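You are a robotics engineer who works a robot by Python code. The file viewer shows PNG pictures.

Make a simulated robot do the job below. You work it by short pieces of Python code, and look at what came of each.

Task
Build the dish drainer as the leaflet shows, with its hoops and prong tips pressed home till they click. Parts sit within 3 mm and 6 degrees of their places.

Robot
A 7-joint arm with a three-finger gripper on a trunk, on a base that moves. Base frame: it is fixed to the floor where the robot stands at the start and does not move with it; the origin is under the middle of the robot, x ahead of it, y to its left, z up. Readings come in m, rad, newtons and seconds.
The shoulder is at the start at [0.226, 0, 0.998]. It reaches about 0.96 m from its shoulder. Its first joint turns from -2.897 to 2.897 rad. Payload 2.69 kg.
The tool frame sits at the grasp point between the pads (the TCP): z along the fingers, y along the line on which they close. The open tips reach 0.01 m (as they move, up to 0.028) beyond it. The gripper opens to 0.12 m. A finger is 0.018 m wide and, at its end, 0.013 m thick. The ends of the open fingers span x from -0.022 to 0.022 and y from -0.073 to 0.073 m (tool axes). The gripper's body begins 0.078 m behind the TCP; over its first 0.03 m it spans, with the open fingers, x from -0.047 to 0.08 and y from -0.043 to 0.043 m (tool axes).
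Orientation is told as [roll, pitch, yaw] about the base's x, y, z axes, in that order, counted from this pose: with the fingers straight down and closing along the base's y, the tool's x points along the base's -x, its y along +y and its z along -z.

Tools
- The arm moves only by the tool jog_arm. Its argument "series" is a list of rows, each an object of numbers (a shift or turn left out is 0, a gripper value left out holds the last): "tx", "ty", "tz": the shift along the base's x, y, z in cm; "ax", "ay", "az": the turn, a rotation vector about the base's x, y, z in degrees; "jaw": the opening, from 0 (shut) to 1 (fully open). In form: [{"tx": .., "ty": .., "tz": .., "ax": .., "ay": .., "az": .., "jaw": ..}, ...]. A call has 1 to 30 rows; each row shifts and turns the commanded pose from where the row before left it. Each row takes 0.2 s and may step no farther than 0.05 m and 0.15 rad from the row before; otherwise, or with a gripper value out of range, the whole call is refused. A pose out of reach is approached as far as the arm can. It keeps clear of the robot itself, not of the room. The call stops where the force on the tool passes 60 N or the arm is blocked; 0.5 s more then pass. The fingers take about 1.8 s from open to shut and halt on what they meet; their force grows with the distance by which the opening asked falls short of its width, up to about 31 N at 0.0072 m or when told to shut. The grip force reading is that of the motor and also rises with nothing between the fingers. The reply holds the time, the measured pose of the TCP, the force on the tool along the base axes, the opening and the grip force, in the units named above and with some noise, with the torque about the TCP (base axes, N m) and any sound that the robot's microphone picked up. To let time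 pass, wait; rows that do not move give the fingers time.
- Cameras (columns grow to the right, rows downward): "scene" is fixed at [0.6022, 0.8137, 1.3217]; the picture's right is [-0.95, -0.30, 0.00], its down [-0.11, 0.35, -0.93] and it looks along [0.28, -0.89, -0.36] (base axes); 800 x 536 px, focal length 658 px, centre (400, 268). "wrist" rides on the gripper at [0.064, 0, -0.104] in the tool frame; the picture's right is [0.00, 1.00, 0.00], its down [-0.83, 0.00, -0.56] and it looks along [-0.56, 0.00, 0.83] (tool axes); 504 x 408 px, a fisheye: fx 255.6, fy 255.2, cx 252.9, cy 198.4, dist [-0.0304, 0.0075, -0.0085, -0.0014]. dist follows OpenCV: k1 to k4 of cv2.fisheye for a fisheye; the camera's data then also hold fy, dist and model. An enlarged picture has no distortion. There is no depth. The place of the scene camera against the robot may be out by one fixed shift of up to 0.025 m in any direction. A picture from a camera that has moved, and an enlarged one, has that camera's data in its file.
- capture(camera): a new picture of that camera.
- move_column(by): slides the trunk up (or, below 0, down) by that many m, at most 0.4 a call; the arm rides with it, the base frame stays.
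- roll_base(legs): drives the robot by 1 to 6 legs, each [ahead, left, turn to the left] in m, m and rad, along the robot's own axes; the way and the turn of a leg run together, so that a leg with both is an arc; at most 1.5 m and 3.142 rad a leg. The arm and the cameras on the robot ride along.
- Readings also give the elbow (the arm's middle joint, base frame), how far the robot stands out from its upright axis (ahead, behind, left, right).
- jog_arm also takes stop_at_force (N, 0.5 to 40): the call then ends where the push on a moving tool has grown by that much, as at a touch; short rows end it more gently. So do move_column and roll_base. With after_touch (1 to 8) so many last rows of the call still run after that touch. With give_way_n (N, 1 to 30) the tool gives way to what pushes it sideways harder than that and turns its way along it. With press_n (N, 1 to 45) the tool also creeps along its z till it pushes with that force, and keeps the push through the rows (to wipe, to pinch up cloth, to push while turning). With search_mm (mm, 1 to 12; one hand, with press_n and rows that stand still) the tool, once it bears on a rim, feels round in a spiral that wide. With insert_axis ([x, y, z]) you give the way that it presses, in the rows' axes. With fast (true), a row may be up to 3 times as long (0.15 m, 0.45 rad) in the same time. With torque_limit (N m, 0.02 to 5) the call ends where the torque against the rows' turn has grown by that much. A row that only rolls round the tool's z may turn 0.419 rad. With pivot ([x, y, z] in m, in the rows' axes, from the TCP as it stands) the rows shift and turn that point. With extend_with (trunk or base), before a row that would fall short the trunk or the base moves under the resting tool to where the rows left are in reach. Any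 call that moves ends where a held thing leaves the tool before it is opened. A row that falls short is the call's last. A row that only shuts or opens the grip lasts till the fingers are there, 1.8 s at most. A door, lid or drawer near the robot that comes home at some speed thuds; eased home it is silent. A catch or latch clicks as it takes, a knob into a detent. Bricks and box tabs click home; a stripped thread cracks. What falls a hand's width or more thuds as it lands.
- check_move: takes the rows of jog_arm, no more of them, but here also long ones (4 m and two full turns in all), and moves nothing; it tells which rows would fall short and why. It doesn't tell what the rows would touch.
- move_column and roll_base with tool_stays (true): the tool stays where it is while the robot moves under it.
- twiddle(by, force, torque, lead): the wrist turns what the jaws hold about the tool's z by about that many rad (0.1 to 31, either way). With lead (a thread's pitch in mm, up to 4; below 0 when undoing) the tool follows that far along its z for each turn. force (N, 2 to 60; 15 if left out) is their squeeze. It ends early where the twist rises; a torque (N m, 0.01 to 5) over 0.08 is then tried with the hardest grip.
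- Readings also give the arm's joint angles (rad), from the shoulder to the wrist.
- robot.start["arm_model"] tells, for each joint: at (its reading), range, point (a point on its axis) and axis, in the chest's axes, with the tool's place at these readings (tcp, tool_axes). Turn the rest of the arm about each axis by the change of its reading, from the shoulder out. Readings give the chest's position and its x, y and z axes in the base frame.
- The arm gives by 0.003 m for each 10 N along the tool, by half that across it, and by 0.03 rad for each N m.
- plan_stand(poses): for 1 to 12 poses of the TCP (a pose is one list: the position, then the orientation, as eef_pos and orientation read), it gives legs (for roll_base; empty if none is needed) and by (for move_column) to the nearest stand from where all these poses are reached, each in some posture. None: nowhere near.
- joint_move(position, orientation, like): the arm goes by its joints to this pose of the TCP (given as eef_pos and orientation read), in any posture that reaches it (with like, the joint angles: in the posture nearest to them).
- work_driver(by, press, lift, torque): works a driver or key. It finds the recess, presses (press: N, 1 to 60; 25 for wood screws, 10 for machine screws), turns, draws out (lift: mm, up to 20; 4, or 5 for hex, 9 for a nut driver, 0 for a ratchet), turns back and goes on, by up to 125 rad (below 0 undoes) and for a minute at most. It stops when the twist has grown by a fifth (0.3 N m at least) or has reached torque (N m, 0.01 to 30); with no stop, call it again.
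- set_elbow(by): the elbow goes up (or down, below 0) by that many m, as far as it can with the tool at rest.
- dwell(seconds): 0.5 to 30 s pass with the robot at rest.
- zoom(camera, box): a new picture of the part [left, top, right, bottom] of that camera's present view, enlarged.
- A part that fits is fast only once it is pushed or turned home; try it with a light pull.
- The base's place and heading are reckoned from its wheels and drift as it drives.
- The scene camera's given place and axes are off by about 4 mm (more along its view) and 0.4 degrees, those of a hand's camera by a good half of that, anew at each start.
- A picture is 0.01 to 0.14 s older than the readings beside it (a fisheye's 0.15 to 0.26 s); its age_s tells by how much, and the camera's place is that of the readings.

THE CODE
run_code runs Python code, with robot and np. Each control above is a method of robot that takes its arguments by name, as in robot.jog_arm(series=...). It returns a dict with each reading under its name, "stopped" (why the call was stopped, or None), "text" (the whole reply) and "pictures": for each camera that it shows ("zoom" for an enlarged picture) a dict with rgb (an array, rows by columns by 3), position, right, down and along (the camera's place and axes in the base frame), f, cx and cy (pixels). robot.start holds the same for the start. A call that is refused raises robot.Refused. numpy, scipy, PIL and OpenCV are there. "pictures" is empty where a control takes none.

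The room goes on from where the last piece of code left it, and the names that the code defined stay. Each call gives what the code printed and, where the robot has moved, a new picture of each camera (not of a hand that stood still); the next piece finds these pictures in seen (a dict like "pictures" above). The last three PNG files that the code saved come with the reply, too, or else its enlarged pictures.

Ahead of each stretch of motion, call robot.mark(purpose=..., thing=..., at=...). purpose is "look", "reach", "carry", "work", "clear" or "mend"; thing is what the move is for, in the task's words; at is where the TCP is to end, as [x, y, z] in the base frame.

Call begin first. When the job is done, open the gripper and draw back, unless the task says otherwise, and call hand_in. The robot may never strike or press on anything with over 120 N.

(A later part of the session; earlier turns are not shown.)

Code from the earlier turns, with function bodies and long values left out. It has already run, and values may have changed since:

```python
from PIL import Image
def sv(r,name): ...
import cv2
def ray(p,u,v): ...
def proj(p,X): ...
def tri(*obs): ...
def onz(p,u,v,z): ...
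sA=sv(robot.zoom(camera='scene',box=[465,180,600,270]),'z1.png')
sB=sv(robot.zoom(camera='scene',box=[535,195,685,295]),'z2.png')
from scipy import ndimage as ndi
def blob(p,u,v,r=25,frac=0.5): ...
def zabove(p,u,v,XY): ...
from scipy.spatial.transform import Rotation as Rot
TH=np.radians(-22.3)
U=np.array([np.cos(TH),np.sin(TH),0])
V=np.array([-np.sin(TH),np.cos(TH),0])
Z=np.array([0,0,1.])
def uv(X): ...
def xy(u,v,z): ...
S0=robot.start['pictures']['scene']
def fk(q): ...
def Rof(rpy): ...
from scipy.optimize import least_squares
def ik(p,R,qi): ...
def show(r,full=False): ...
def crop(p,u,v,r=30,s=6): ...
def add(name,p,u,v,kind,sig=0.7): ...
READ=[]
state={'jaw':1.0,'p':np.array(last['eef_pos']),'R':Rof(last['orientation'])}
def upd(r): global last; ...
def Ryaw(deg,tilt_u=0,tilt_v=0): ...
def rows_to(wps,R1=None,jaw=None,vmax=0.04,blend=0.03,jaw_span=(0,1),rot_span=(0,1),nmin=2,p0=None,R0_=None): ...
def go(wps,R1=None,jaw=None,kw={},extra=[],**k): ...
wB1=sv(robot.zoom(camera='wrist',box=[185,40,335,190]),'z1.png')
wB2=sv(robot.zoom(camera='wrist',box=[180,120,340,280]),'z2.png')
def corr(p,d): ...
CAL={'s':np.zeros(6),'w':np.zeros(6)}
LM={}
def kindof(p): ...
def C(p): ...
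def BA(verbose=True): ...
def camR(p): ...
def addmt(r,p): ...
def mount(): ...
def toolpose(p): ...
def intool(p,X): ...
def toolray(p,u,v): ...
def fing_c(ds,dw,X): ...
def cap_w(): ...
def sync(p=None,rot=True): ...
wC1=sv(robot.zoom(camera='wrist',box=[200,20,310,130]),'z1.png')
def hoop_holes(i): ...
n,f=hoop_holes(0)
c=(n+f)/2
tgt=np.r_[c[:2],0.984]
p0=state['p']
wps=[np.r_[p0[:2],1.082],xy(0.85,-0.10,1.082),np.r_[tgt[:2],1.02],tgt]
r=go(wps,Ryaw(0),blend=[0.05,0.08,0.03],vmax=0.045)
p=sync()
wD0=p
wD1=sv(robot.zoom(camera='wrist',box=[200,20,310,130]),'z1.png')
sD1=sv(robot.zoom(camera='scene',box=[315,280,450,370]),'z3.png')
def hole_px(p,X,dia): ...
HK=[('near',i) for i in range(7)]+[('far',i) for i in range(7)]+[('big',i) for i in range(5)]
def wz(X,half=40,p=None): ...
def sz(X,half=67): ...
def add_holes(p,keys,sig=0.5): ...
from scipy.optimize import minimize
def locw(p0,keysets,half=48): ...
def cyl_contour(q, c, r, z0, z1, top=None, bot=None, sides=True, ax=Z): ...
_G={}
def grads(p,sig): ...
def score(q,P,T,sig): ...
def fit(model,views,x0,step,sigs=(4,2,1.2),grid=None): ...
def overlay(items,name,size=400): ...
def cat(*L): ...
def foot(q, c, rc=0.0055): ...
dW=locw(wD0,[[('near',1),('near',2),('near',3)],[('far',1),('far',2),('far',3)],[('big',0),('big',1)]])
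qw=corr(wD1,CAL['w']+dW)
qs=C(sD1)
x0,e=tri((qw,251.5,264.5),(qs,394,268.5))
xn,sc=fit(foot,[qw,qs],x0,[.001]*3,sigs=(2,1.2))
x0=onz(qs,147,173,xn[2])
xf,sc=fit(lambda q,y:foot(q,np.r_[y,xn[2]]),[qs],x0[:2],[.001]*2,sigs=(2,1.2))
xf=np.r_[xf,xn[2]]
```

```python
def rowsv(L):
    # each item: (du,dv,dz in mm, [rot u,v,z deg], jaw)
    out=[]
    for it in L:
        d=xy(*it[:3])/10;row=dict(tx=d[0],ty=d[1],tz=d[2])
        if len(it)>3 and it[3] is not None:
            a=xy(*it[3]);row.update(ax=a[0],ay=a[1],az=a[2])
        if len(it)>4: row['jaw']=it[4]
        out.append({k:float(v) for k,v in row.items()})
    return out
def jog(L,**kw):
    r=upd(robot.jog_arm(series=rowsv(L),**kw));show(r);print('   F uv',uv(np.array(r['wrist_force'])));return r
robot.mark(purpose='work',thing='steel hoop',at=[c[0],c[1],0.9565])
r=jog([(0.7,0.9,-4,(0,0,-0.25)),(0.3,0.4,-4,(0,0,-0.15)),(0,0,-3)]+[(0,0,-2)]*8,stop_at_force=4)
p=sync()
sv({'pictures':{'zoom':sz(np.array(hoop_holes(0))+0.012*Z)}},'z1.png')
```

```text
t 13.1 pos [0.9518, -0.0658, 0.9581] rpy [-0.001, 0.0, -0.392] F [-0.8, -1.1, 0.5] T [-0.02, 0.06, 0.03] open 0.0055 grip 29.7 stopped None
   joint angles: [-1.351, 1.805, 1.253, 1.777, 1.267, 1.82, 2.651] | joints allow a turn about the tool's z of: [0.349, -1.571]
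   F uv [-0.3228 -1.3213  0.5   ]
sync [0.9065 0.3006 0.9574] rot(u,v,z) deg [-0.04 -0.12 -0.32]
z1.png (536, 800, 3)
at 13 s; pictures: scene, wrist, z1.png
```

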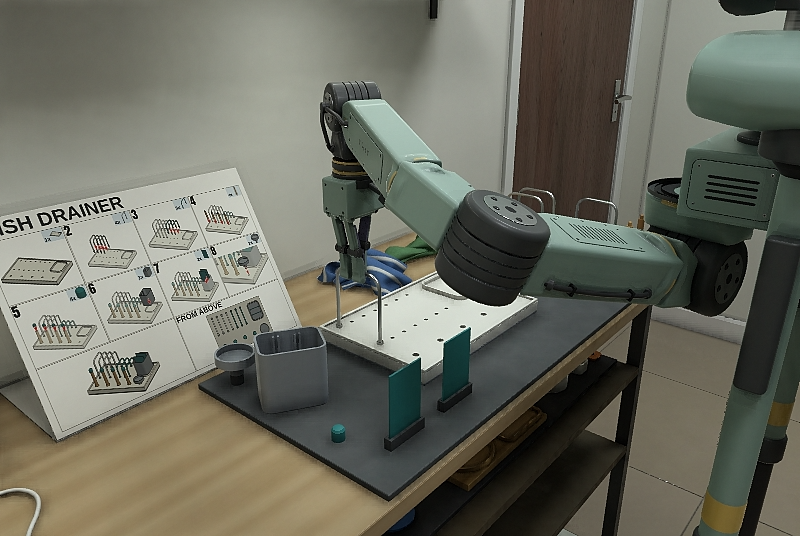

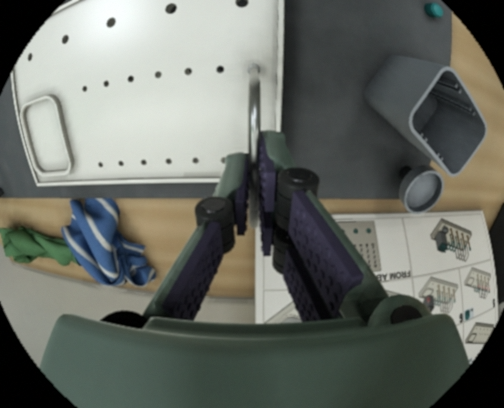

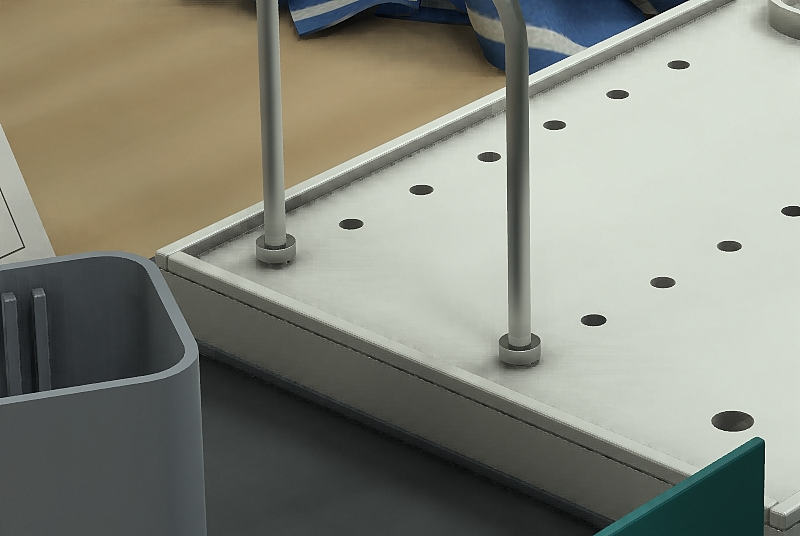

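```python
r=jog([(0,0,-1.5)]*8,stop_at_force=22)
p=sync()
sv({'pictures':{'zoom':sz(np.array(hoop_holes(0))+0.012*Z)}},'z1.png')
```

```text
t 14.9 pos [0.9518, -0.0656, 0.9547] rpy [0.002, -0.008, -0.392] F [1.0, 0.5, 19.6] T [0.03, 0.04, -0.01] open 0.0055 grip 29.7 stopped None
   joint angles: [-1.353, 1.799, 1.257, 1.785, 1.278, 1.813, 2.648] | joints allow a turn about the tool's z of: [0.349, -1.745] | heard: snap
   F uv [ 0.7355  0.8421 19.6   ]
sync [0.9059 0.3008 0.9564] rot(u,v,z) deg [ 0.12 -0.51 -0.27]
z1.png (536, 800, 3)
at 15 s; pictures: scene, wrist, z1.png
```

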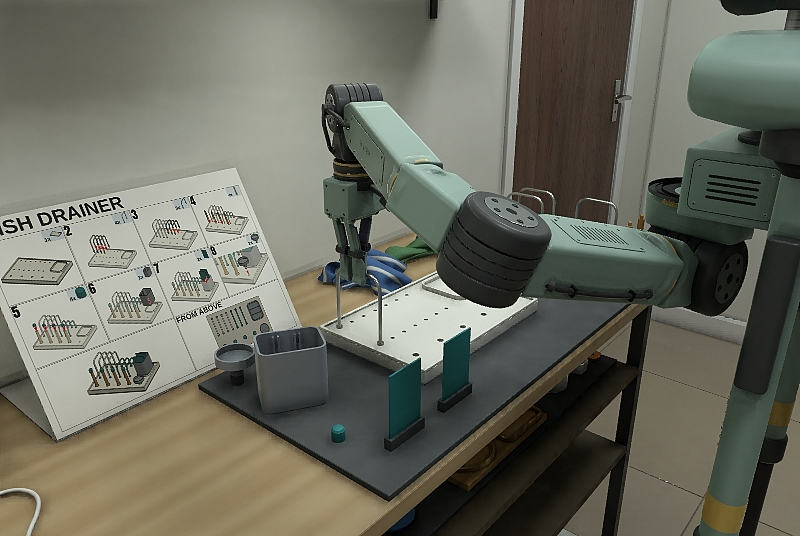

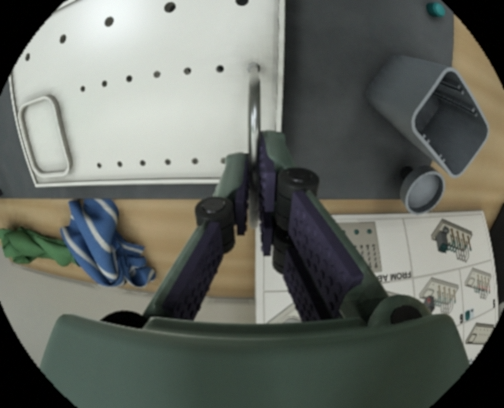

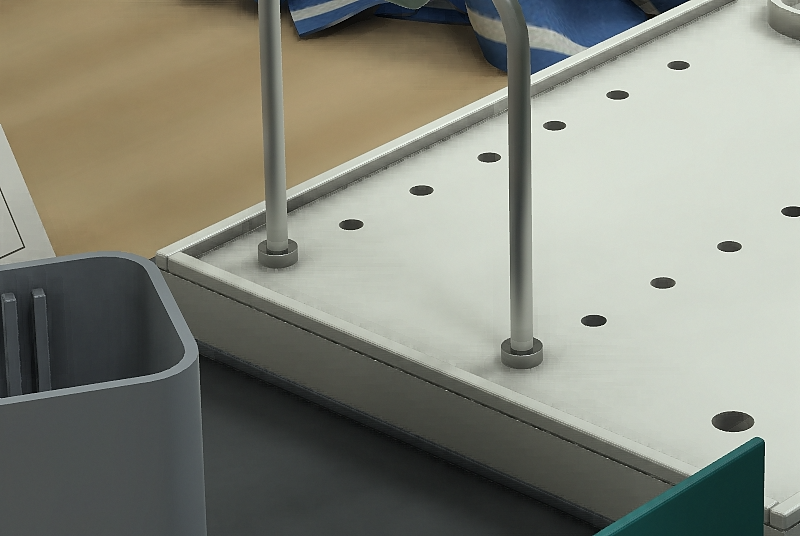

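```python
r=jog([(0,0,5),(0,0,5),(0,0,3),(0,0,0),(0,0,0)])
p=sync()
z=sz(np.array(hoop_holes(0))+0.012*Z);sv({'pictures':{'zoom':z}},'z1.png')
sH=sv(robot.zoom(camera='scene',box=[290,180,425,270]),'z2.png')
```

```text
t 16.7 pos [0.9504, -0.0653, 0.9579] rpy [0.001, -0.008, -0.392] F [0.8, -0.5, 0.3] T [-0.09, -0.11, 0.0] open 0.0055 grip 29.8 stopped None
   mean force: [-0.17, -0.08, -1.32] | joint angles: [-1.356, 1.803, 1.25, 1.785, 1.271, 1.817, 2.648] | joints allow a turn about the tool's z of: [0.349, -1.571] | heard: pop
   F uv [ 0.9299 -0.159   0.3   ]
sync [0.9065 0.2993 0.9584] rot(u,v,z) deg [ 0.01 -0.52 -0.28]
z1.png (536, 800, 3)
z2.png (536, 800, 3)
at 17 s; pictures: scene, wrist, z1.png, z2.png
```

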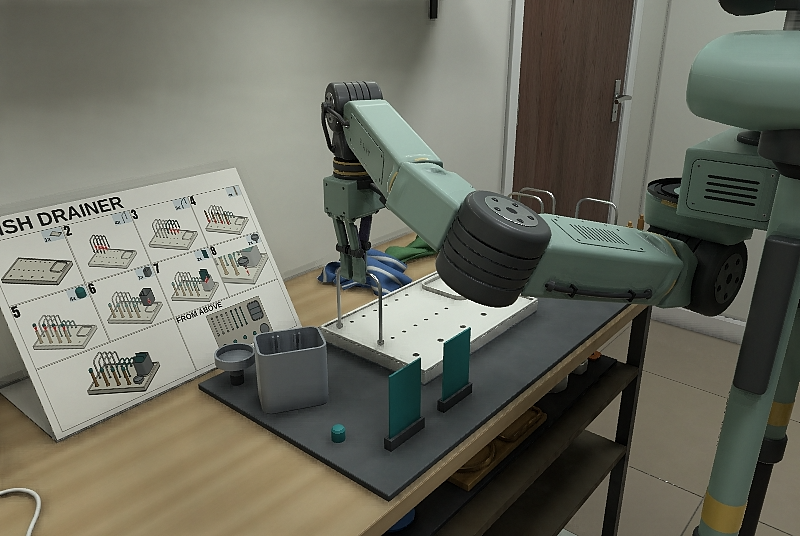

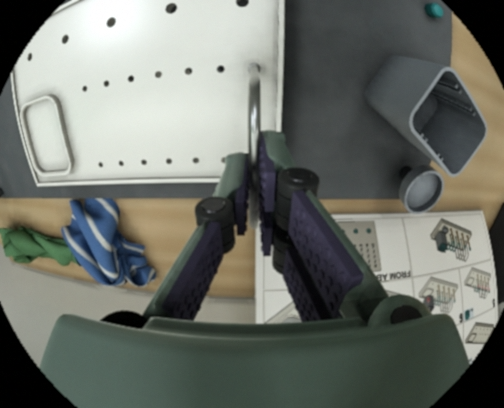

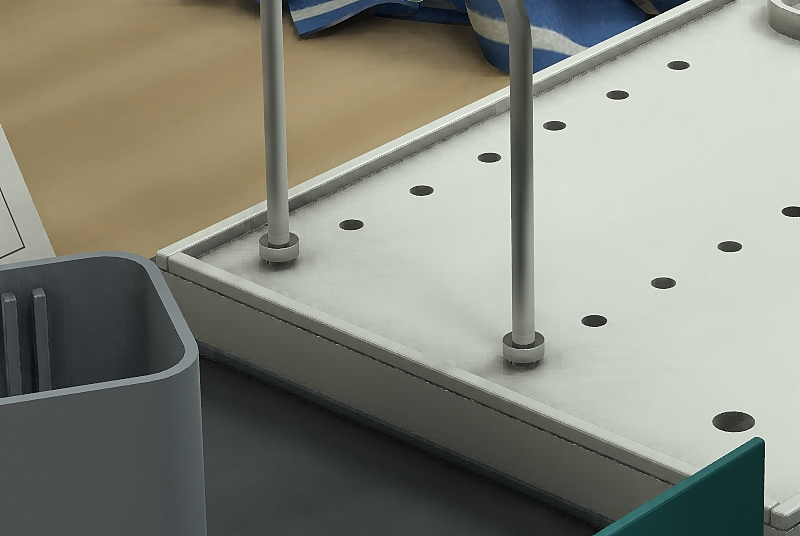

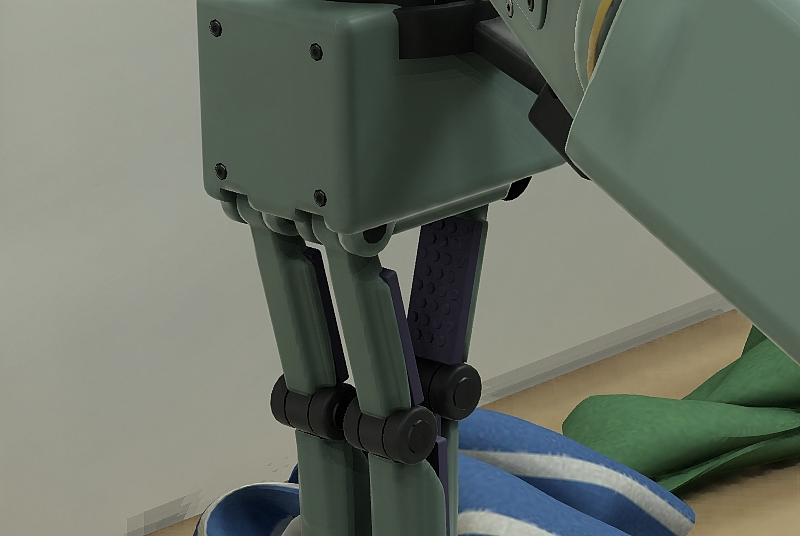

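```python
add_tmp=[(k,np.round(np.array(hole_px(z,LM[k],0.007))-proj(C(z),LM[k])[0],2)) for k in [('near',1),('near',3),('far',1),('far',5)]];print(add_tmp)
def brief(r):
    h=[l for l in r['text'].split('\n') if l.startswith('heard')]
    p=cap_w();t,R=toolpose(p)
    print('t',r['time_s'],'z',round(t[2],4),'uv',uv(t)[:2],'F',uv(np.array(r.get('mean force',r['wrist_force']))).round(1),'Finst',r['wrist_force'],'T',uv(np.array(r['torque'])).round(2),'open',r['opening'],h,r['stopped'])
def jq(L,**kw):
    r=upd(robot.jog_arm(series=rowsv(L),**kw));brief(r);return r
robot.mark(purpose='mend',thing='steel hoop',at=[c[0],c[1],0.956])
r=jq([(-0.3,-0.3,5),(-0.2,-0.2,6),(0,0,3)])
r=jq([(0,0,-2)]*4+[(0,0,-3)]*2,stop_at_force=5)
if not r['stopped']:
    for i in range(5):
        r=jq([(0,0,-1.5)]*2)
        if r['wrist_force'][2]>26: break
```

```text
[(('near', 1), array([0.88, 0.71])), (('near', 3), array([0.67, 0.5 ])), (('far', 1), array([0.6 , 0.85])), (('far', 5), array([0.09, 0.61]))]
t 17.8 z 0.9728 uv [0.9057 0.3009] F [1.2 0.4 0. ] Finst [1.3, -0.1, 0.0] T [-0.02  0.04  0.04] open 0.0055 [] None
t 19.1 z 0.9679 uv [0.9043 0.3006] F [ 0.9  0.  -0.9] Finst [0.8, -0.3, -0.9] T [ 0.01 -0.04  0.01] open 0.0055 [] stopped in row 4: the force on the tool changed by as much as was asked; the commanded pose now lies on the row's line, as far along as the tool got
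at 19 s; pictures: scene, wrist
```

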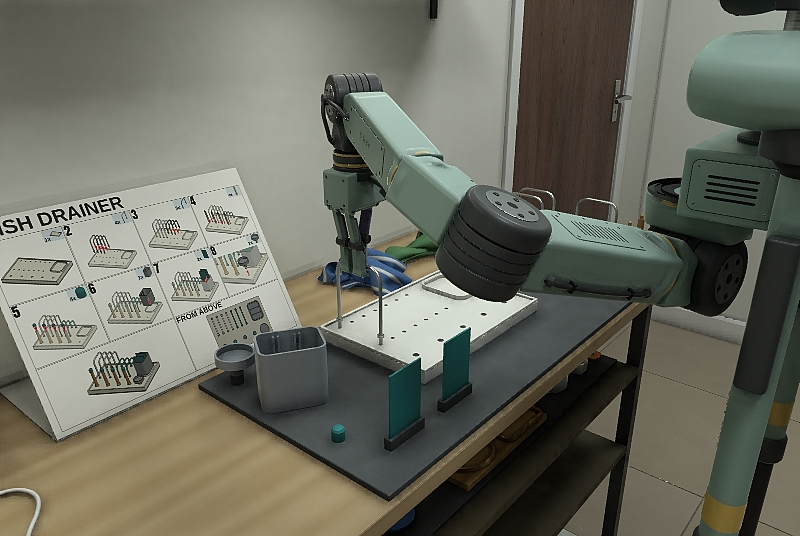

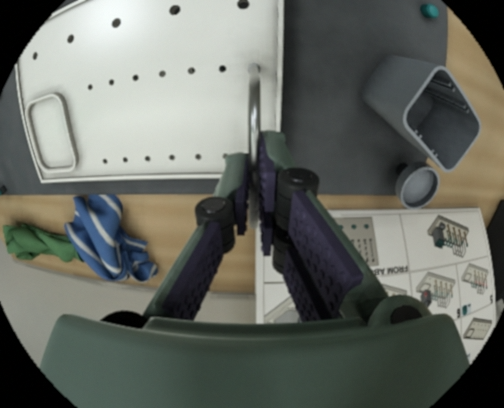

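```python
z=sz(np.array(hoop_holes(0))+0.012*Z,half=45);sv({'pictures':{'zoom':z}},'z1.png')
p=cap_w()
dW=locw(p,[[('near',1),('near',2),('near',3)],[('far',1),('far',2),('far',3)],[('big',0),('big',1)]])
w=robot.zoom(camera='wrist',box=[215,30,295,110])['pictures']['zoom'];sv({'pictures':{'zoom':w}},'z2.png')
```

```text
z1.png (536, 800, 3)
locw n 7 d [-1.01  0.6   0.56 -1.4  -0.61 -0.17] maxres 0.11
z2.png (504, 504, 3)
at 19 s; pictures: z1.png, z2.png
```

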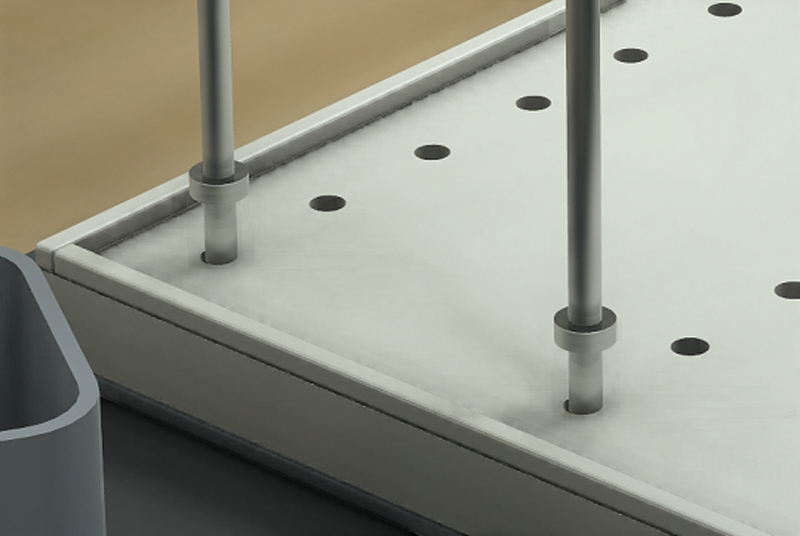

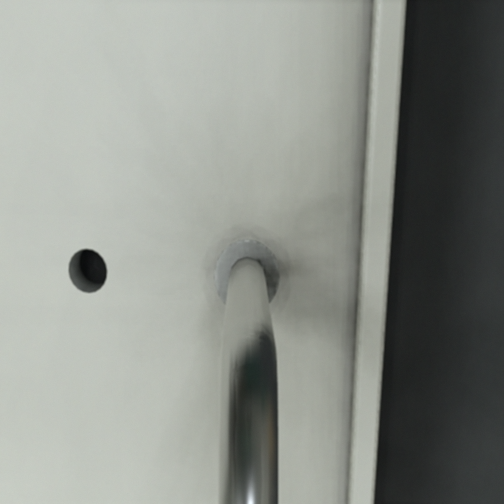

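```python
r=jq([(0.3,0.4,-3),(0.2,0.3,-3),(0,0,-3)],stop_at_force=10)
if not r['stopped']:
    for i in range(6):
        r=jq([(0,0,-1.5)]*2)
        if r['wrist_force'][2]>25: break
z=sz(np.array(hoop_holes(0))+0.012*Z,half=45);sv({'pictures':{'zoom':z}},'z1.png')
```

```text
t 20.2 z 0.9593 uv [0.9052 0.2999] F [ 2.3  0.1 -0.3] Finst [2.2, -0.8, -0.3] T [-0.01 -0.2   0.02] open 0.0055 [] None
t 20.9 z 0.9575 uv [0.9063 0.3016] F [ 1.8 -0.4 -0.3] Finst [1.5, -1.1, -0.3] T [-0.05 -0.18  0.01] open 0.0055 [] None
t 21.4 z 0.9574 uv [0.9048 0.3004] F [1.6 0.3 2. ] Finst [1.6, -0.3, 2.0] T [-0.01 -0.18  0.  ] open 0.0055 [] None
t 22.1 z 0.9543 uv [0.9046 0.3002] F [ 6.1 -0.   8.7] Finst [5.6, -2.3, 8.7] T [-0.01  0.02 -0.03] open 0.0055 ['heard: snap'] None
t 22.8 z 0.9543 uv [0.9057 0.3007] F [ 5.9  0.7 15.1] Finst [5.7, -1.6, 15.1] T [-0.03  0.03  0.  ] open 0.0055 [] None
t 23.5 z 0.9536 uv [0.9057 0.3011] F [ 4.1  0.1 20.2] Finst [3.8, -1.5, 20.2] T [ 0.01 -0.02  0.  ] open 0.0055 [] None
t 24.2 z 0.9512 uv [0.9065 0.3007] F [ 1.3 -1.  22.3] Finst [0.8, -1.4, 22.3] T [ 0.04 -0.04  0.02] open 0.0055 [] None
z1.png (536, 800, 3)
at 24 s; pictures: scene, wrist, z1.png
```

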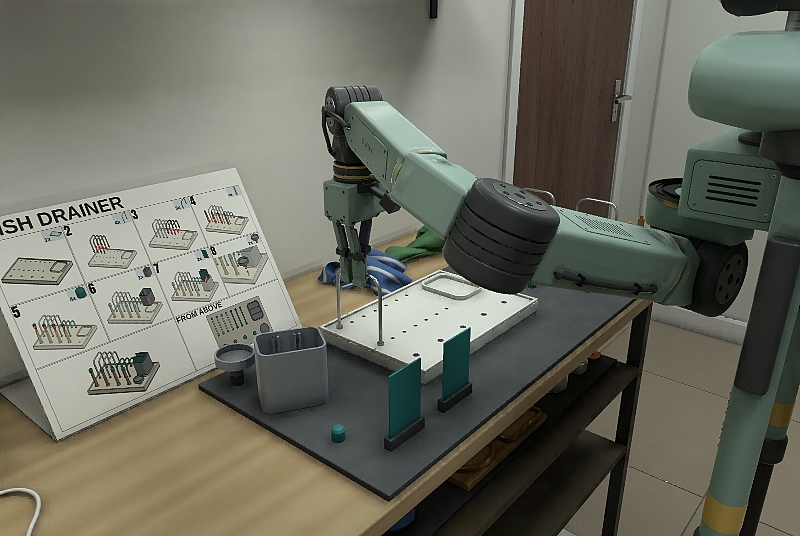

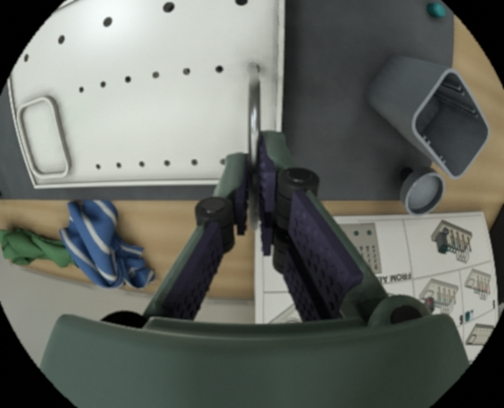

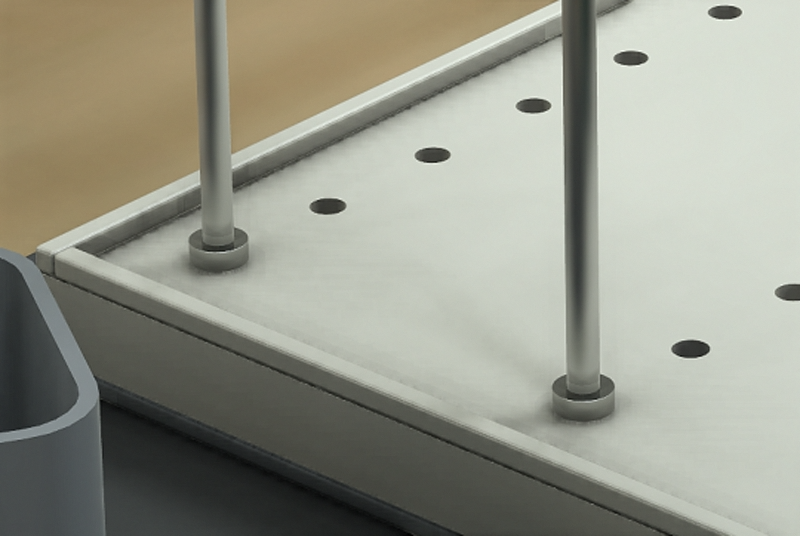

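```python
robot.mark(purpose='work',thing='steel hoop',at=[c[0],c[1],0.953])
r=jq([(0,0,2)]*3)
for i in range(8):
    f=r['wrist_force'][2]
    if f<-1.7 or 'pop' in r['text']: break
    r=jq([(0,0,float(np.clip((f+2)/3.5,0.5,2)))])
z=sz(np.array(hoop_holes(0))+0.012*Z,half=45);sv({'pictures':{'zoom':z}},'z1.png')
```

```text
t 25.0 z 0.9517 uv [0.906  0.3007] F [ 1.6 -1.4  7.6] Finst [0.9, -1.9, 7.6] T [-0.03 -0.21  0.  ] open 0.0053 [] None
t 25.4 z 0.9532 uv [0.9044 0.3011] F [ 1.4 -1.5  5.8] Finst [0.7, -1.9, 5.8] T [-0.02 -0.2   0.02] open 0.0053 [] None
t 26.1 z 0.9522 uv [0.9055 0.3002] F [-0.4 -0.6 -3. ] Finst [-0.6, -0.4, -3.0] T [-0.   -0.15  0.07] open 0.0055 [] None
z1.png (536, 800, 3)
at 26 s; pictures: scene, wrist, z1.png
```

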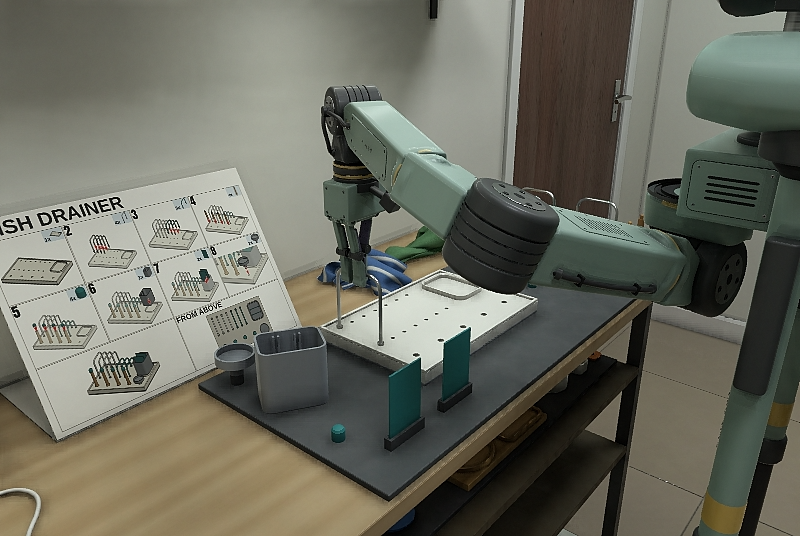

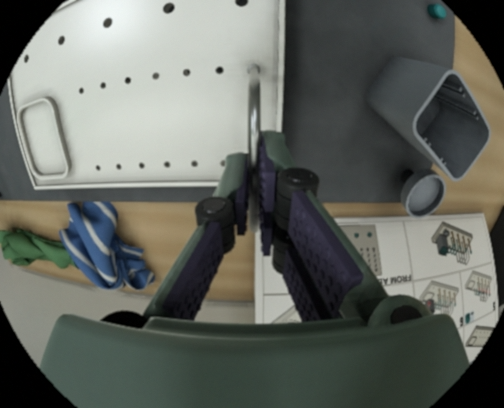

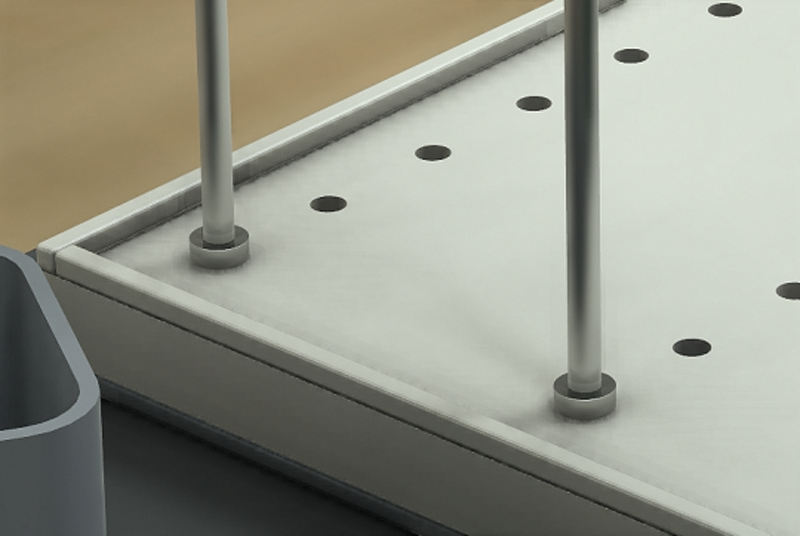

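```python
for zc in (0.829,):
  for nm,p,px in [('S3f',sB,(141,295)),('S3n',sB,(348,346)),('T3f',sB,(77,331)),('T3n',sB,(288,383)),('S4f',sB,(200,263)),('T1f',sA,(83,407)),('T1n',sA,(293,462)),('T2f',sA,(161,371)),('T2n',sA,(369,424)),('S1f',sA,(236,337)),('S2f',sA,(307,305)),
    ('S3n',wC1,(253,266)),('S4n',wC1,(20,268)),('T3n',wC1,(482,270)),('S4n',wB1,(55,123)),('S3n',wB1,(220,123)),('T3n',wB1,(385,124)),('S3f',wB2,(220,92)),('S4f',wB2,(79,92)),('S1n',wB2,(224,208)),('S1f',wB2,(222,367)),('S2f',wB2,(111,368))]:
    print(nm,kindof(p),uv(onz(C(p),*px,zc)))
print(np.array([[*uv(np.array(a[0])),*np.degrees(uv(Rot.from_matrix(Rof(a[1])@Ryaw(0).T).as_rotvec()))] for a in READ[-14:]]))
```

```text
S3f s [ 0.8498 -0.29    0.829 ]
S3n s [ 0.7595 -0.2888  0.829 ]
T3f s [ 0.8498 -0.2348  0.829 ]
T3n s [ 0.7602 -0.2356  0.829 ]
S4f s [ 0.8492 -0.3424  0.829 ]
T1f s [ 0.9941 -0.1818  0.829 ]
T1n s [ 0.9041 -0.1816  0.829 ]
T2f s [ 0.9938 -0.2352  0.829 ]
T2n s [ 0.9032 -0.2343  0.829 ]
S1f s [ 0.9931 -0.2886  0.829 ]
S2f s [ 0.9923 -0.3415  0.829 ]
S3n w [ 0.758  -0.2857  0.829 ]
S4n w [ 0.7585 -0.3407  0.829 ]
T3n w [ 0.7588 -0.2318  0.829 ]
S4n w [ 0.7588 -0.3417  0.829 ]
S3n w [ 0.7587 -0.2869  0.829 ]
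T3n w [ 0.759  -0.2319  0.829 ]
S3f w [ 0.8497 -0.2876  0.829 ]
S4f w [ 0.8498 -0.341   0.829 ]
S1n w [ 0.9008 -0.2862  0.829 ]
S1f w [ 0.9902 -0.2873  0.829 ]
S2f w [ 0.9908 -0.3411  0.829 ]
[[ 0.9055  0.3005  0.9547  0.114  -0.4585 -0.1595]
 [ 0.9041  0.3002  0.9579  0.0567 -0.4584 -0.1597]
 [ 0.905   0.2993  0.973   0.0571 -0.0575 -0.3318]
 [ 0.9047  0.3001  0.9683 -0.0007 -0.2865 -0.2745]
 [ 0.9053  0.2996  0.9595  0.114  -0.2295 -0.2743]
 [ 0.9043  0.3013  0.9571 -0.0001 -0.0573 -0.1599]
 [ 0.9049  0.3002  0.9572  0.1144 -0.172  -0.1598]
 [ 0.9049  0.2998  0.9549  0.1146 -0.0002 -0.1599]
 [ 0.9046  0.2999  0.9545  0.2291 -0.1148 -0.1024]
 [ 0.9058  0.3006  0.9542  0.2861 -0.2869 -0.1592]
 [ 0.9045  0.3001  0.9523  0.2861 -0.2869 -0.1592]
 [ 0.9048  0.3005  0.9537  0.0569 -0.4584 -0.1024]
 [ 0.9047  0.3006  0.9538  0.1716 -0.2866 -0.1022]
 [ 0.9043  0.3008  0.9535  0.1146  0.0572 -0.1027]]
at 26 s; pictures: none, as the robot has not moved
```

```python
state['p']=xy(0.905,0.3004,0.9535);state['R']=Rot.from_rotvec(np.radians(xy(0.12,-0.2,-0.15))).as_matrix()@Ryaw(0)
HO={'S4':(0.8043,-0.3415),'S1':(0.946,-0.2872),'S2':(0.946,-0.3412),'T3':(0.8043,-0.232),'T2':(0.947,-0.233),'T1':(0.947,-0.179)}
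def meas(r,p=None,gain=0.5):
    p=cap_w() if p is None else p
    t,R=toolpose(p);t=(t+np.array(r['eef_pos']))/2
    R=Rot.from_matrix([R,Rof(r['orientation'])]).mean().as_matrix()
    e=Rot.from_matrix(R@state['R'].T).as_rotvec();d=t-state['p']
    print('   meas-cmd mm',np.round(uv(d)*1000,1),'deg',np.round(np.degrees(uv(e)),2))
    state['p']=state['p']+gain*d;state['R']=Rot.from_rotvec(e*gain).as_matrix()@state['R'];return p
def pick_hoop(nm,zg,thing,zc=1.0,rel=0.125,R=None,off=np.zeros(3)):
    R=Ryaw(-0.15) if R is None else R
    p0=state['p'];g=xy(*HO[nm],zg)+off
    robot.mark(purpose='clear',thing=thing,at=[p0[0],p0[1],zc])
    upd(robot.jog_arm(series=[{'jaw':rel}]))
    robot.mark(purpose='reach',thing=thing,at=list(g))
    wps=[np.r_[p0[:2],zc+0.01],np.r_[g[:2],zc+0.01],g]
    rows=rows_to(wps,R,0.25,blend=[0.03,0.03],vmax=0.045,jaw_span=(0.2,1))
    ck=robot.check_move(series=rows[:30])['text']
    if 'every row' not in ck: print(ck);return
    r=go(wps,R,0.25,blend=[0.03,0.03],vmax=0.045,jaw_span=(0.2,1),extra=[{},{'jaw':0.0}])
    meas(r);return r
r=pick_hoop('S4',0.950,'steel hoop')
w=sv(robot.zoom(camera='wrist',box=[200,20,310,130]),'z1.png')
print('collar in tool',intool(w,onz(C(w),253,266,0.83)))
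```

```text
t 32.2 pos [0.6125, -0.6215, 0.9488] rpy [0.003, -0.003, -0.392] F [0.4, -0.7, -0.3] T [0.01, 0.02, 0.02] open 0.0056 grip 29.4 stopped None
   mean force: [0.07, -0.1, 0.02] | joint angles: [0.169, 1.943, 1.489, 1.466, 1.208, 1.688, 1.478] | joints allow a turn about the tool's z of: [1.571, -4.538]
   uv [ 0.8025 -0.3426  0.9488] cmd [ 0.8043 -0.3415  0.95  ] yaw -0.16
   meas-cmd mm [-1.3 -0.8 -1.8] deg [ 0.2  -0.13  0.07]
z1.png (504, 504, 3)
collar in tool [0.0466 0.001  0.1175]
at 32 s; pictures: scene, wrist, z1.png
```

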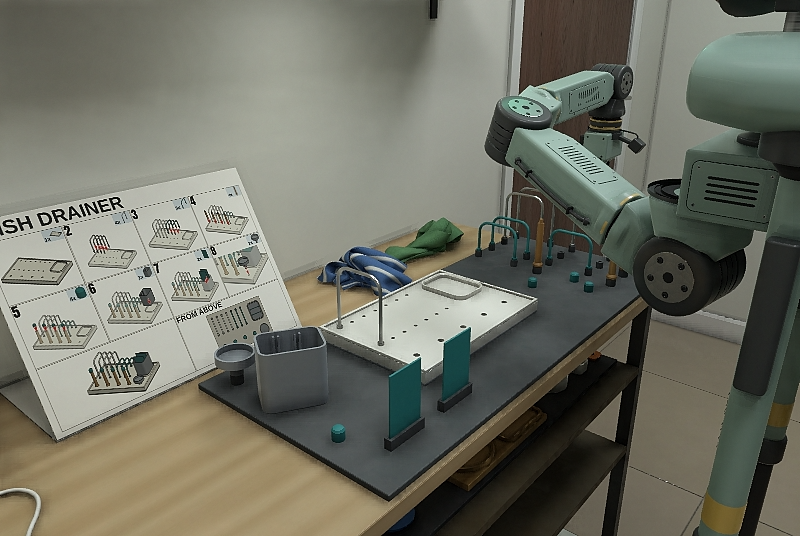

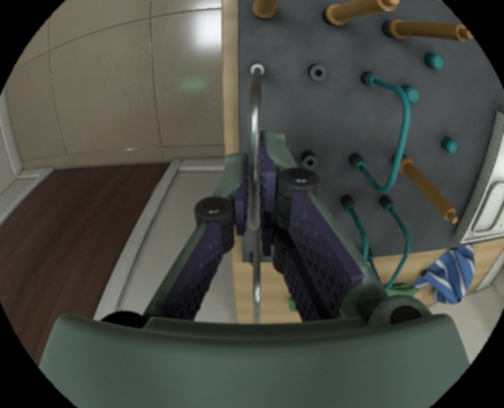

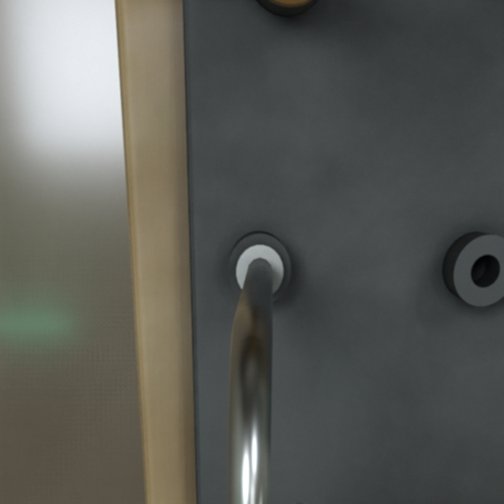

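```python
LM0={k:LM[k].copy() for k in HK};FREE=set(HK)-{('near',0),('far',0)}
TC=np.mean([LM0[k] for k in HK],0);TRAY=np.zeros(3)
def traymap(X,t=None):
    t=TRAY if t is None else t
    return Rot.from_rotvec([0,0,t[2]]).apply(X-TC)+TC+np.r_[t[:2],0]
def loctray():
    global TRAY
    L=[]
    for box in ([315,290,450,380],[405,262,540,352]):
        z=robot.zoom(camera='scene',box=box)['pictures']['zoom']
        for k in sorted(FREE):
            h=hole_px(z,LM[k],0.011 if k[0]=='big' else 0.007)
            if h: L.append((C(z),k,h))
    f=lambda t:np.concatenate([(proj(q,traymap(LM0[k],t))[0]-h)/0.4 for q,k,h in L]+[(t-TRAY)/[0.003,0.003,0.01]])
    s=least_squares(f,TRAY,loss='cauchy',x_scale=0.001);TRAY=s.x
    for k in HK: LM[k]=traymap(LM0[k])
    print('tray n',len(L),'shift mm',np.round(uv(np.r_[TRAY[:2],0])[:2]*1000,2),'deg',round(np.degrees(TRAY[2]),3),'med res',round(np.median(np.abs(s.fun))*0.4,2))
def locw(p0,keysets,half=48):
    L=[]
    for ks in keysets:
        ks=[k for k in ks if k in FREE]
        if not ks: continue
        z=wz(np.array([LM[k] for k in ks]),half,p0)
        for k in ks:
            h=hole_px(z,LM[k],0.011 if k[0]=='big' else 0.007)
            if h: L.append((z,k,h))
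    def f(d):
        return np.concatenate([(proj(corr(z,CAL['w']+d),LM[k])[0]-h)/0.4 for z,k,h in L]+[d[:3]/0.0008,d[3:]/0.0015])
    s=least_squares(f,np.zeros(6),loss='soft_l1',x_scale=0.001)
    print('locw n',len(L),'d',np.round(s.x*1000,2),'maxres',round(np.abs(s.fun[:-6]).max()*0.4,2) if L else None);return s.x
def foot(q,c,rc=0.0055):
    if np.linalg.norm(q['position']-S0['position'])<0.05:
        return cat(cyl_contour(q,c,0.003,-0.016,-0.007),cyl_contour(q,c,0.003,0.003,0.012),cyl_contour(q,c,rc,-0.004,0,top=[(-140,140)],bot=[(-85,85)]))
    return cyl_contour(q,c,rc,-0.004,0,top=[(-120,120)],sides=False)
G1=lambda n,s:[(a*s,b*s,c*s) for a in range(-n,n+1) for b in range(-n,n+1) for c in range(-n,n+1)]
def meas_hoop(i,ctool):
    loctray();p=cap_w()
    o=[j for j in range(7) if j!=i]
    o=sorted([j for j in o if ('near',j) in FREE],key=lambda j:abs(j-i))[:3]
    dW=locw(p,[[('near',j) for j in o],[('far',j) for j in o],[('big',0)],[('big',1)],[('big',2)],[('big',3)]])
    t,R=toolpose(p);x0=t+R@np.array(ctool)
    qw=corr(wz(x0,42,p),CAL['w']+dW);qs=C(sz(np.array([x0,x0+0.09*U])-0.008*Z))
    xn,sc=fit(foot,[qw,qs],x0,[.001]*3,sigs=(3,2,1.2),grid=G1(3,0.0008))
    def far(y): return xn+0.09*np.array([np.cos(TH+y[0])*np.cos(y[1]),np.sin(TH+y[0])*np.cos(y[1]),np.sin(y[1])])
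    y,sf=fit(lambda q,y:foot(q,far(y)),[qs],[0,0],[.01,.01],sigs=(3,2,1.2),grid=[(a*.006,b*.006) for a in range(-3,4) for b in range(-3,4)]);xf=far(y)
    overlay([(qw,foot(qw,xn)[0]),(qs,foot(qs,xn)[0]),(qs,foot(qs,xf)[0])],'z1.png')
    en,ef=uv(xn-LM['near',i])*1000,uv(xf-LM['far',i])*1000
    print('score',sc,sf,'err near',en.round(2),'far',ef.round(2),'yaw err deg',round(np.degrees((ef[1]-en[1])/90),2),'in tool',intool(p,xn))
    return en,ef
def carry_hoop(i,ctool,zl,zh,thing,R=None,via=None):
    R=Ryaw(-0.15) if R is None else R
    n,f=hoop_holes(i);tgt=n-R@np.array(ctool);tgt[2]=zh;p0=state['p']
    via=xy(0.87,-0.10,zl) if via is None else via
    wps=[np.r_[p0[:2],zl],via,np.r_[(tgt-0.008*V)[:2],zh+0.035],tgt]
    ck=robot.check_move(series=rows_to(wps,R,blend=[0.05,0.08,0.03],vmax=0.045))['text']
    if 'every row' not in ck: print(ck);return
    robot.mark(purpose='carry',thing=thing,at=[tgt[0],tgt[1],zh-0.022])
    r=go(wps,R,blend=[0.05,0.08,0.03],vmax=0.045);return r
loctray()
ct=[0.0455,0.0018,0.119]
r=carry_hoop(1,ct,1.08,0.978,'steel hoop');meas(r,gain=0.3)
en,ef=meas_hoop(1,ct)
```

```text
tray n 21 shift mm [-0.92  0.31] deg 0.268 med res 0.07
t 36.6 pos [0.9375, -0.0927, 0.9786] rpy [-0.002, 0.002, -0.39] F [-0.5, -0.1, -0.8] T [-0.02, 0.0, 0.01] open 0.0056 grip 29.3 stopped None
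   joint angles: [-1.326, 1.876, 1.251, 1.792, 1.19, 1.801, 2.59] | joints allow a turn about the tool's z of: [0.349, -0.873]
   uv [0.9026 0.27   0.9786] cmd [0.904  0.2691 0.978 ] yaw -0.05
   meas-cmd mm [-1.1  1.3  0.7] deg [-0.1   0.17  0.05]
tray n 20 shift mm [-0.91  0.3 ] deg 0.264 med res 0.06
locw n 9 d [-1.16  0.31  1.18  0.26 -0.38  0.99] maxres 0.34
score [np.float64(0.507), np.float64(0.862)] [np.float64(0.682)] err near [-0.1   0.79 26.4 ] far [-0.07  0.62 26.12] yaw err deg -0.11 in tool [0.0445 0.001  0.119 ]
at 37 s; pictures: scene, wrist, z1.png
```

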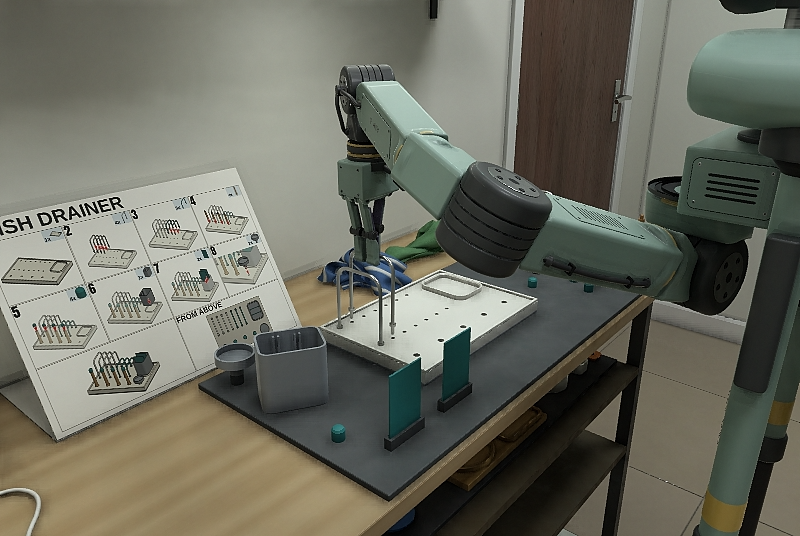

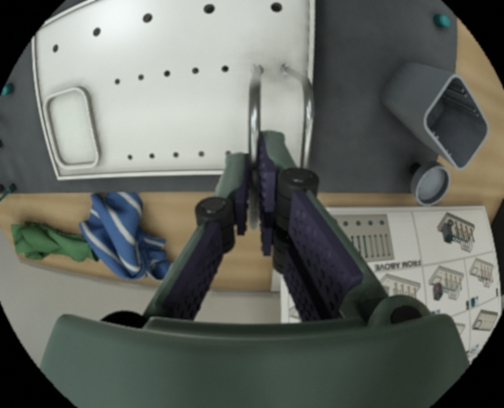

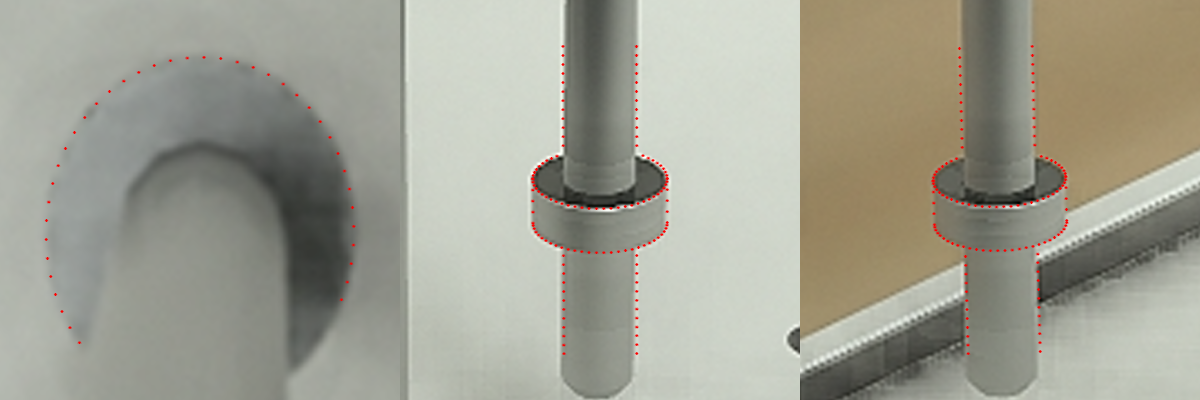

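```python
def jt(L,**kw):
    r=upd(robot.jog_arm(series=rowsv(L),**kw))
    d=xy(*np.sum([it[:3] for it in L],0))/1000
    if r['stopped']:
        t=(toolpose(cap_w())[0]+np.array(r['eef_pos']))/2
        state['p']=np.r_[state['p'][:2]+d[:2],t[2]]
    else: state['p']=state['p']+d
    for it in L:
        if len(it)>3 and it[3] is not None: state['R']=Rot.from_rotvec(np.radians(xy(*it[3]))).as_matrix()@state['R']
    brief(r);return r
def enter(du,dv,dyaw,gap,depth,F=8):
    # gap: mm to the rim, depth: mm from the rim to 1 mm short of the seat
    a=max(gap-2.5,1.0);L=[(du*.6,dv*.6,-a*.5,(0,0,dyaw*.6)),(du*.4,dv*.4,-a*.5,(0,0,dyaw*.4))]
    rest=gap-a+depth;L+=[(0,0,-1.8)]*3;rest-=5.4
    if rest>0:
        n=int(np.ceil(rest/3.5));L+=[(0,0,-rest/n)]*n
    return jt(L,stop_at_force=F)
def press_pull(first=6,Fmax=20,pull=True):
    r=jt([(0,0,-first/4)]*4);snap='snap' in r['text'] or 'click' in r['text']
    for i in range(4):
        if (snap and r['wrist_force'][2]>6) or r['wrist_force'][2]>Fmax: break
        r=jt([(0,0,-1.25)]*2);snap=snap or 'snap' in r['text'] or 'click' in r['text']
    if not snap: print('NO SNAP');return r,False
    if not pull: return r,True
    for i in range(7):
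        f=r['wrist_force'][2]
        if f<-1.5: break
        d=max((f+1.8)/3.3,0.6);n=int(np.ceil(d/1.6));r=jt([(0,0,d/n)]*n)
        if 'pop' in r['text']: print('POPPED');return r,False
    return r,r['wrist_force'][2]<-1.5
def do_hoop(i,en,ef,thing):
    e=(en+ef)/2;dy=-np.degrees((ef[1]-en[1])/90)
    robot.mark(purpose='work',thing=thing,at=list(state['p']-Z*(e[2]-4)/1000))
    r=enter(-e[0],-e[1],dy if abs(dy)>0.15 else 0,e[2]-18.5,13.5)
    ok=False
    if not r['stopped']: r,ok=press_pull()
    FREE.discard(('near',i));FREE.discard(('far',i))
    sv({'pictures':{'zoom':sz(np.array(hoop_holes(i))+0.012*Z,half=50)}},'z2.png');print('ok',ok);return ok
ok=do_hoop(1,en,ef,'steel hoop')
```

```text
t 38.8 z 0.9567 uv [0.9048 0.2695] F [-0.8  0.   1.6] Finst [-0.7, 0.3, 1.6] T [ 0.02  0.01 -0.01] open 0.0056 [] None
t 39.9 z 0.9547 uv [0.9035 0.2693] F [-3.2  0.6 11.5] Finst [-2.7, 1.8, 11.5] T [0.01 0.14 0.04] open 0.0056 ['heard: snap'] None
t 40.7 z 0.9552 uv [0.9033 0.2693] F [-2.3  1.7  2.4] Finst [-1.5, 2.4, 2.4] T [ 0.07 -0.01  0.  ] open 0.0056 [] None
t 41.0 z 0.9547 uv [0.9033 0.2695] F [-1.1  1.4 -4.5] Finst [-0.5, 1.7, -4.5] T [ 0.04 -0.25  0.  ] open 0.0056 [] None
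z2.png (536, 800, 3)
ok True
at 41 s; pictures: scene, wrist, z2.png
```

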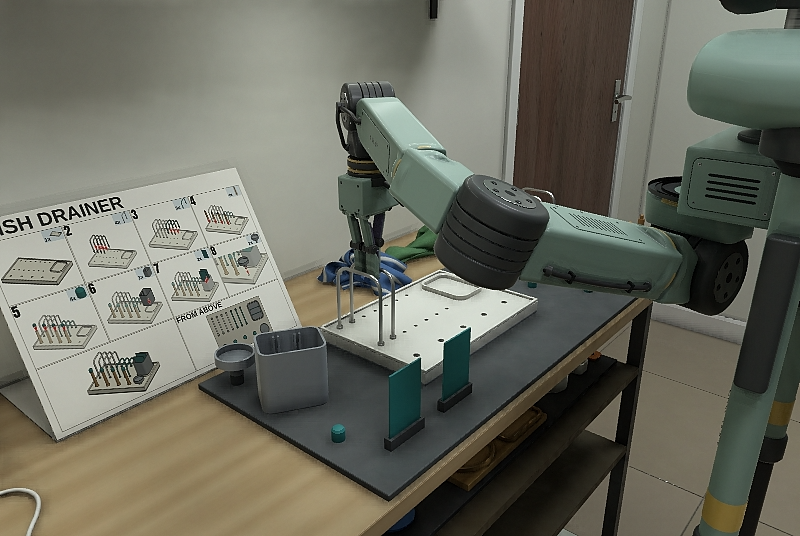

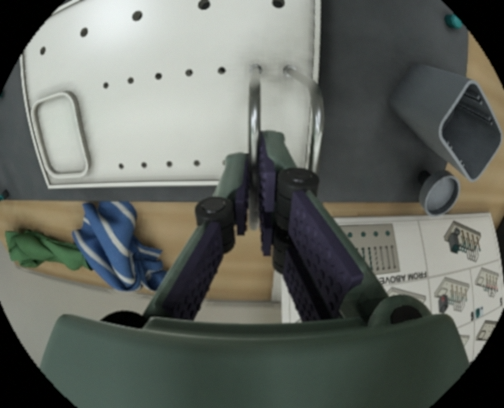

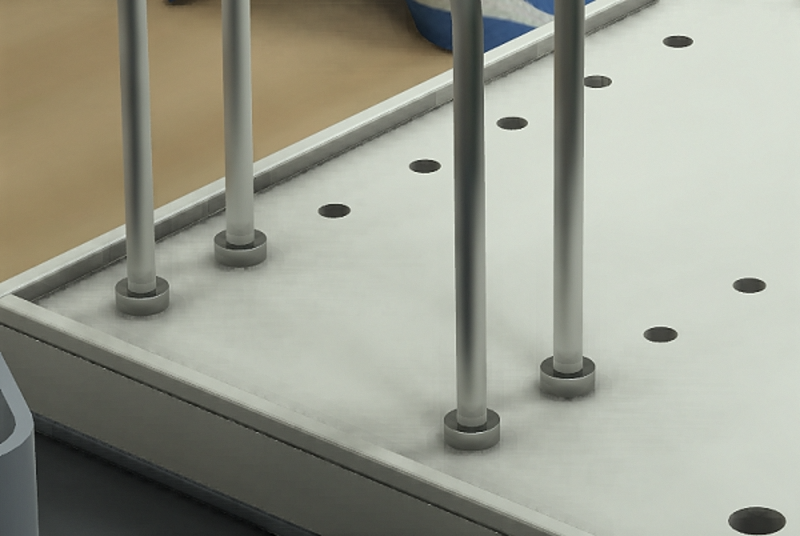

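```python
def held_collar(zt,x0=0.045):
    p=cap_w();t,R=toolpose(p);w=C(wz(t+R@np.array([x0,0,zt]),42,p))
    y,sc=fit(lambda q,y:foot(q,t+R@np.r_[y,zt]),[w],[x0,0],[.001]*2,sigs=(3,2,1.2),grid=[(a*.0008,b*.0008) for a in range(-4,5) for b in range(-6,7)])
    overlay([(w,foot(w,t+R@np.r_[y,zt])[0])],'z1.png');print('collar',y,sc);return np.r_[y,zt]
r=pick_hoop('S1',0.950,'steel hoop')
ct=held_collar(0.119)
```

```text
t 46.7 pos [0.7667, -0.6253, 0.9492] rpy [0.003, 0.0, -0.393] F [-0.5, 0.8, -0.6] T [-0.03, -0.01, 0.04] open 0.0056 grip 29.2 stopped None
   mean force: [0.1, 0.1, 0.07] | joint angles: [0.08, 1.916, 1.553, 1.183, 1.253, 1.717, 1.864] | joints allow a turn about the tool's z of: [1.047, -4.887]
   uv [ 0.9466 -0.2876  0.9492] cmd [ 0.946  -0.2872  0.95  ] yaw -0.22
   meas-cmd mm [ 0.3 -0.1 -1. ] deg [ 0.17  0.09 -0.08]
collar [0.0448 0.0001] [np.float64(0.981)]
at 47 s; pictures: scene, wrist, z1.png
```

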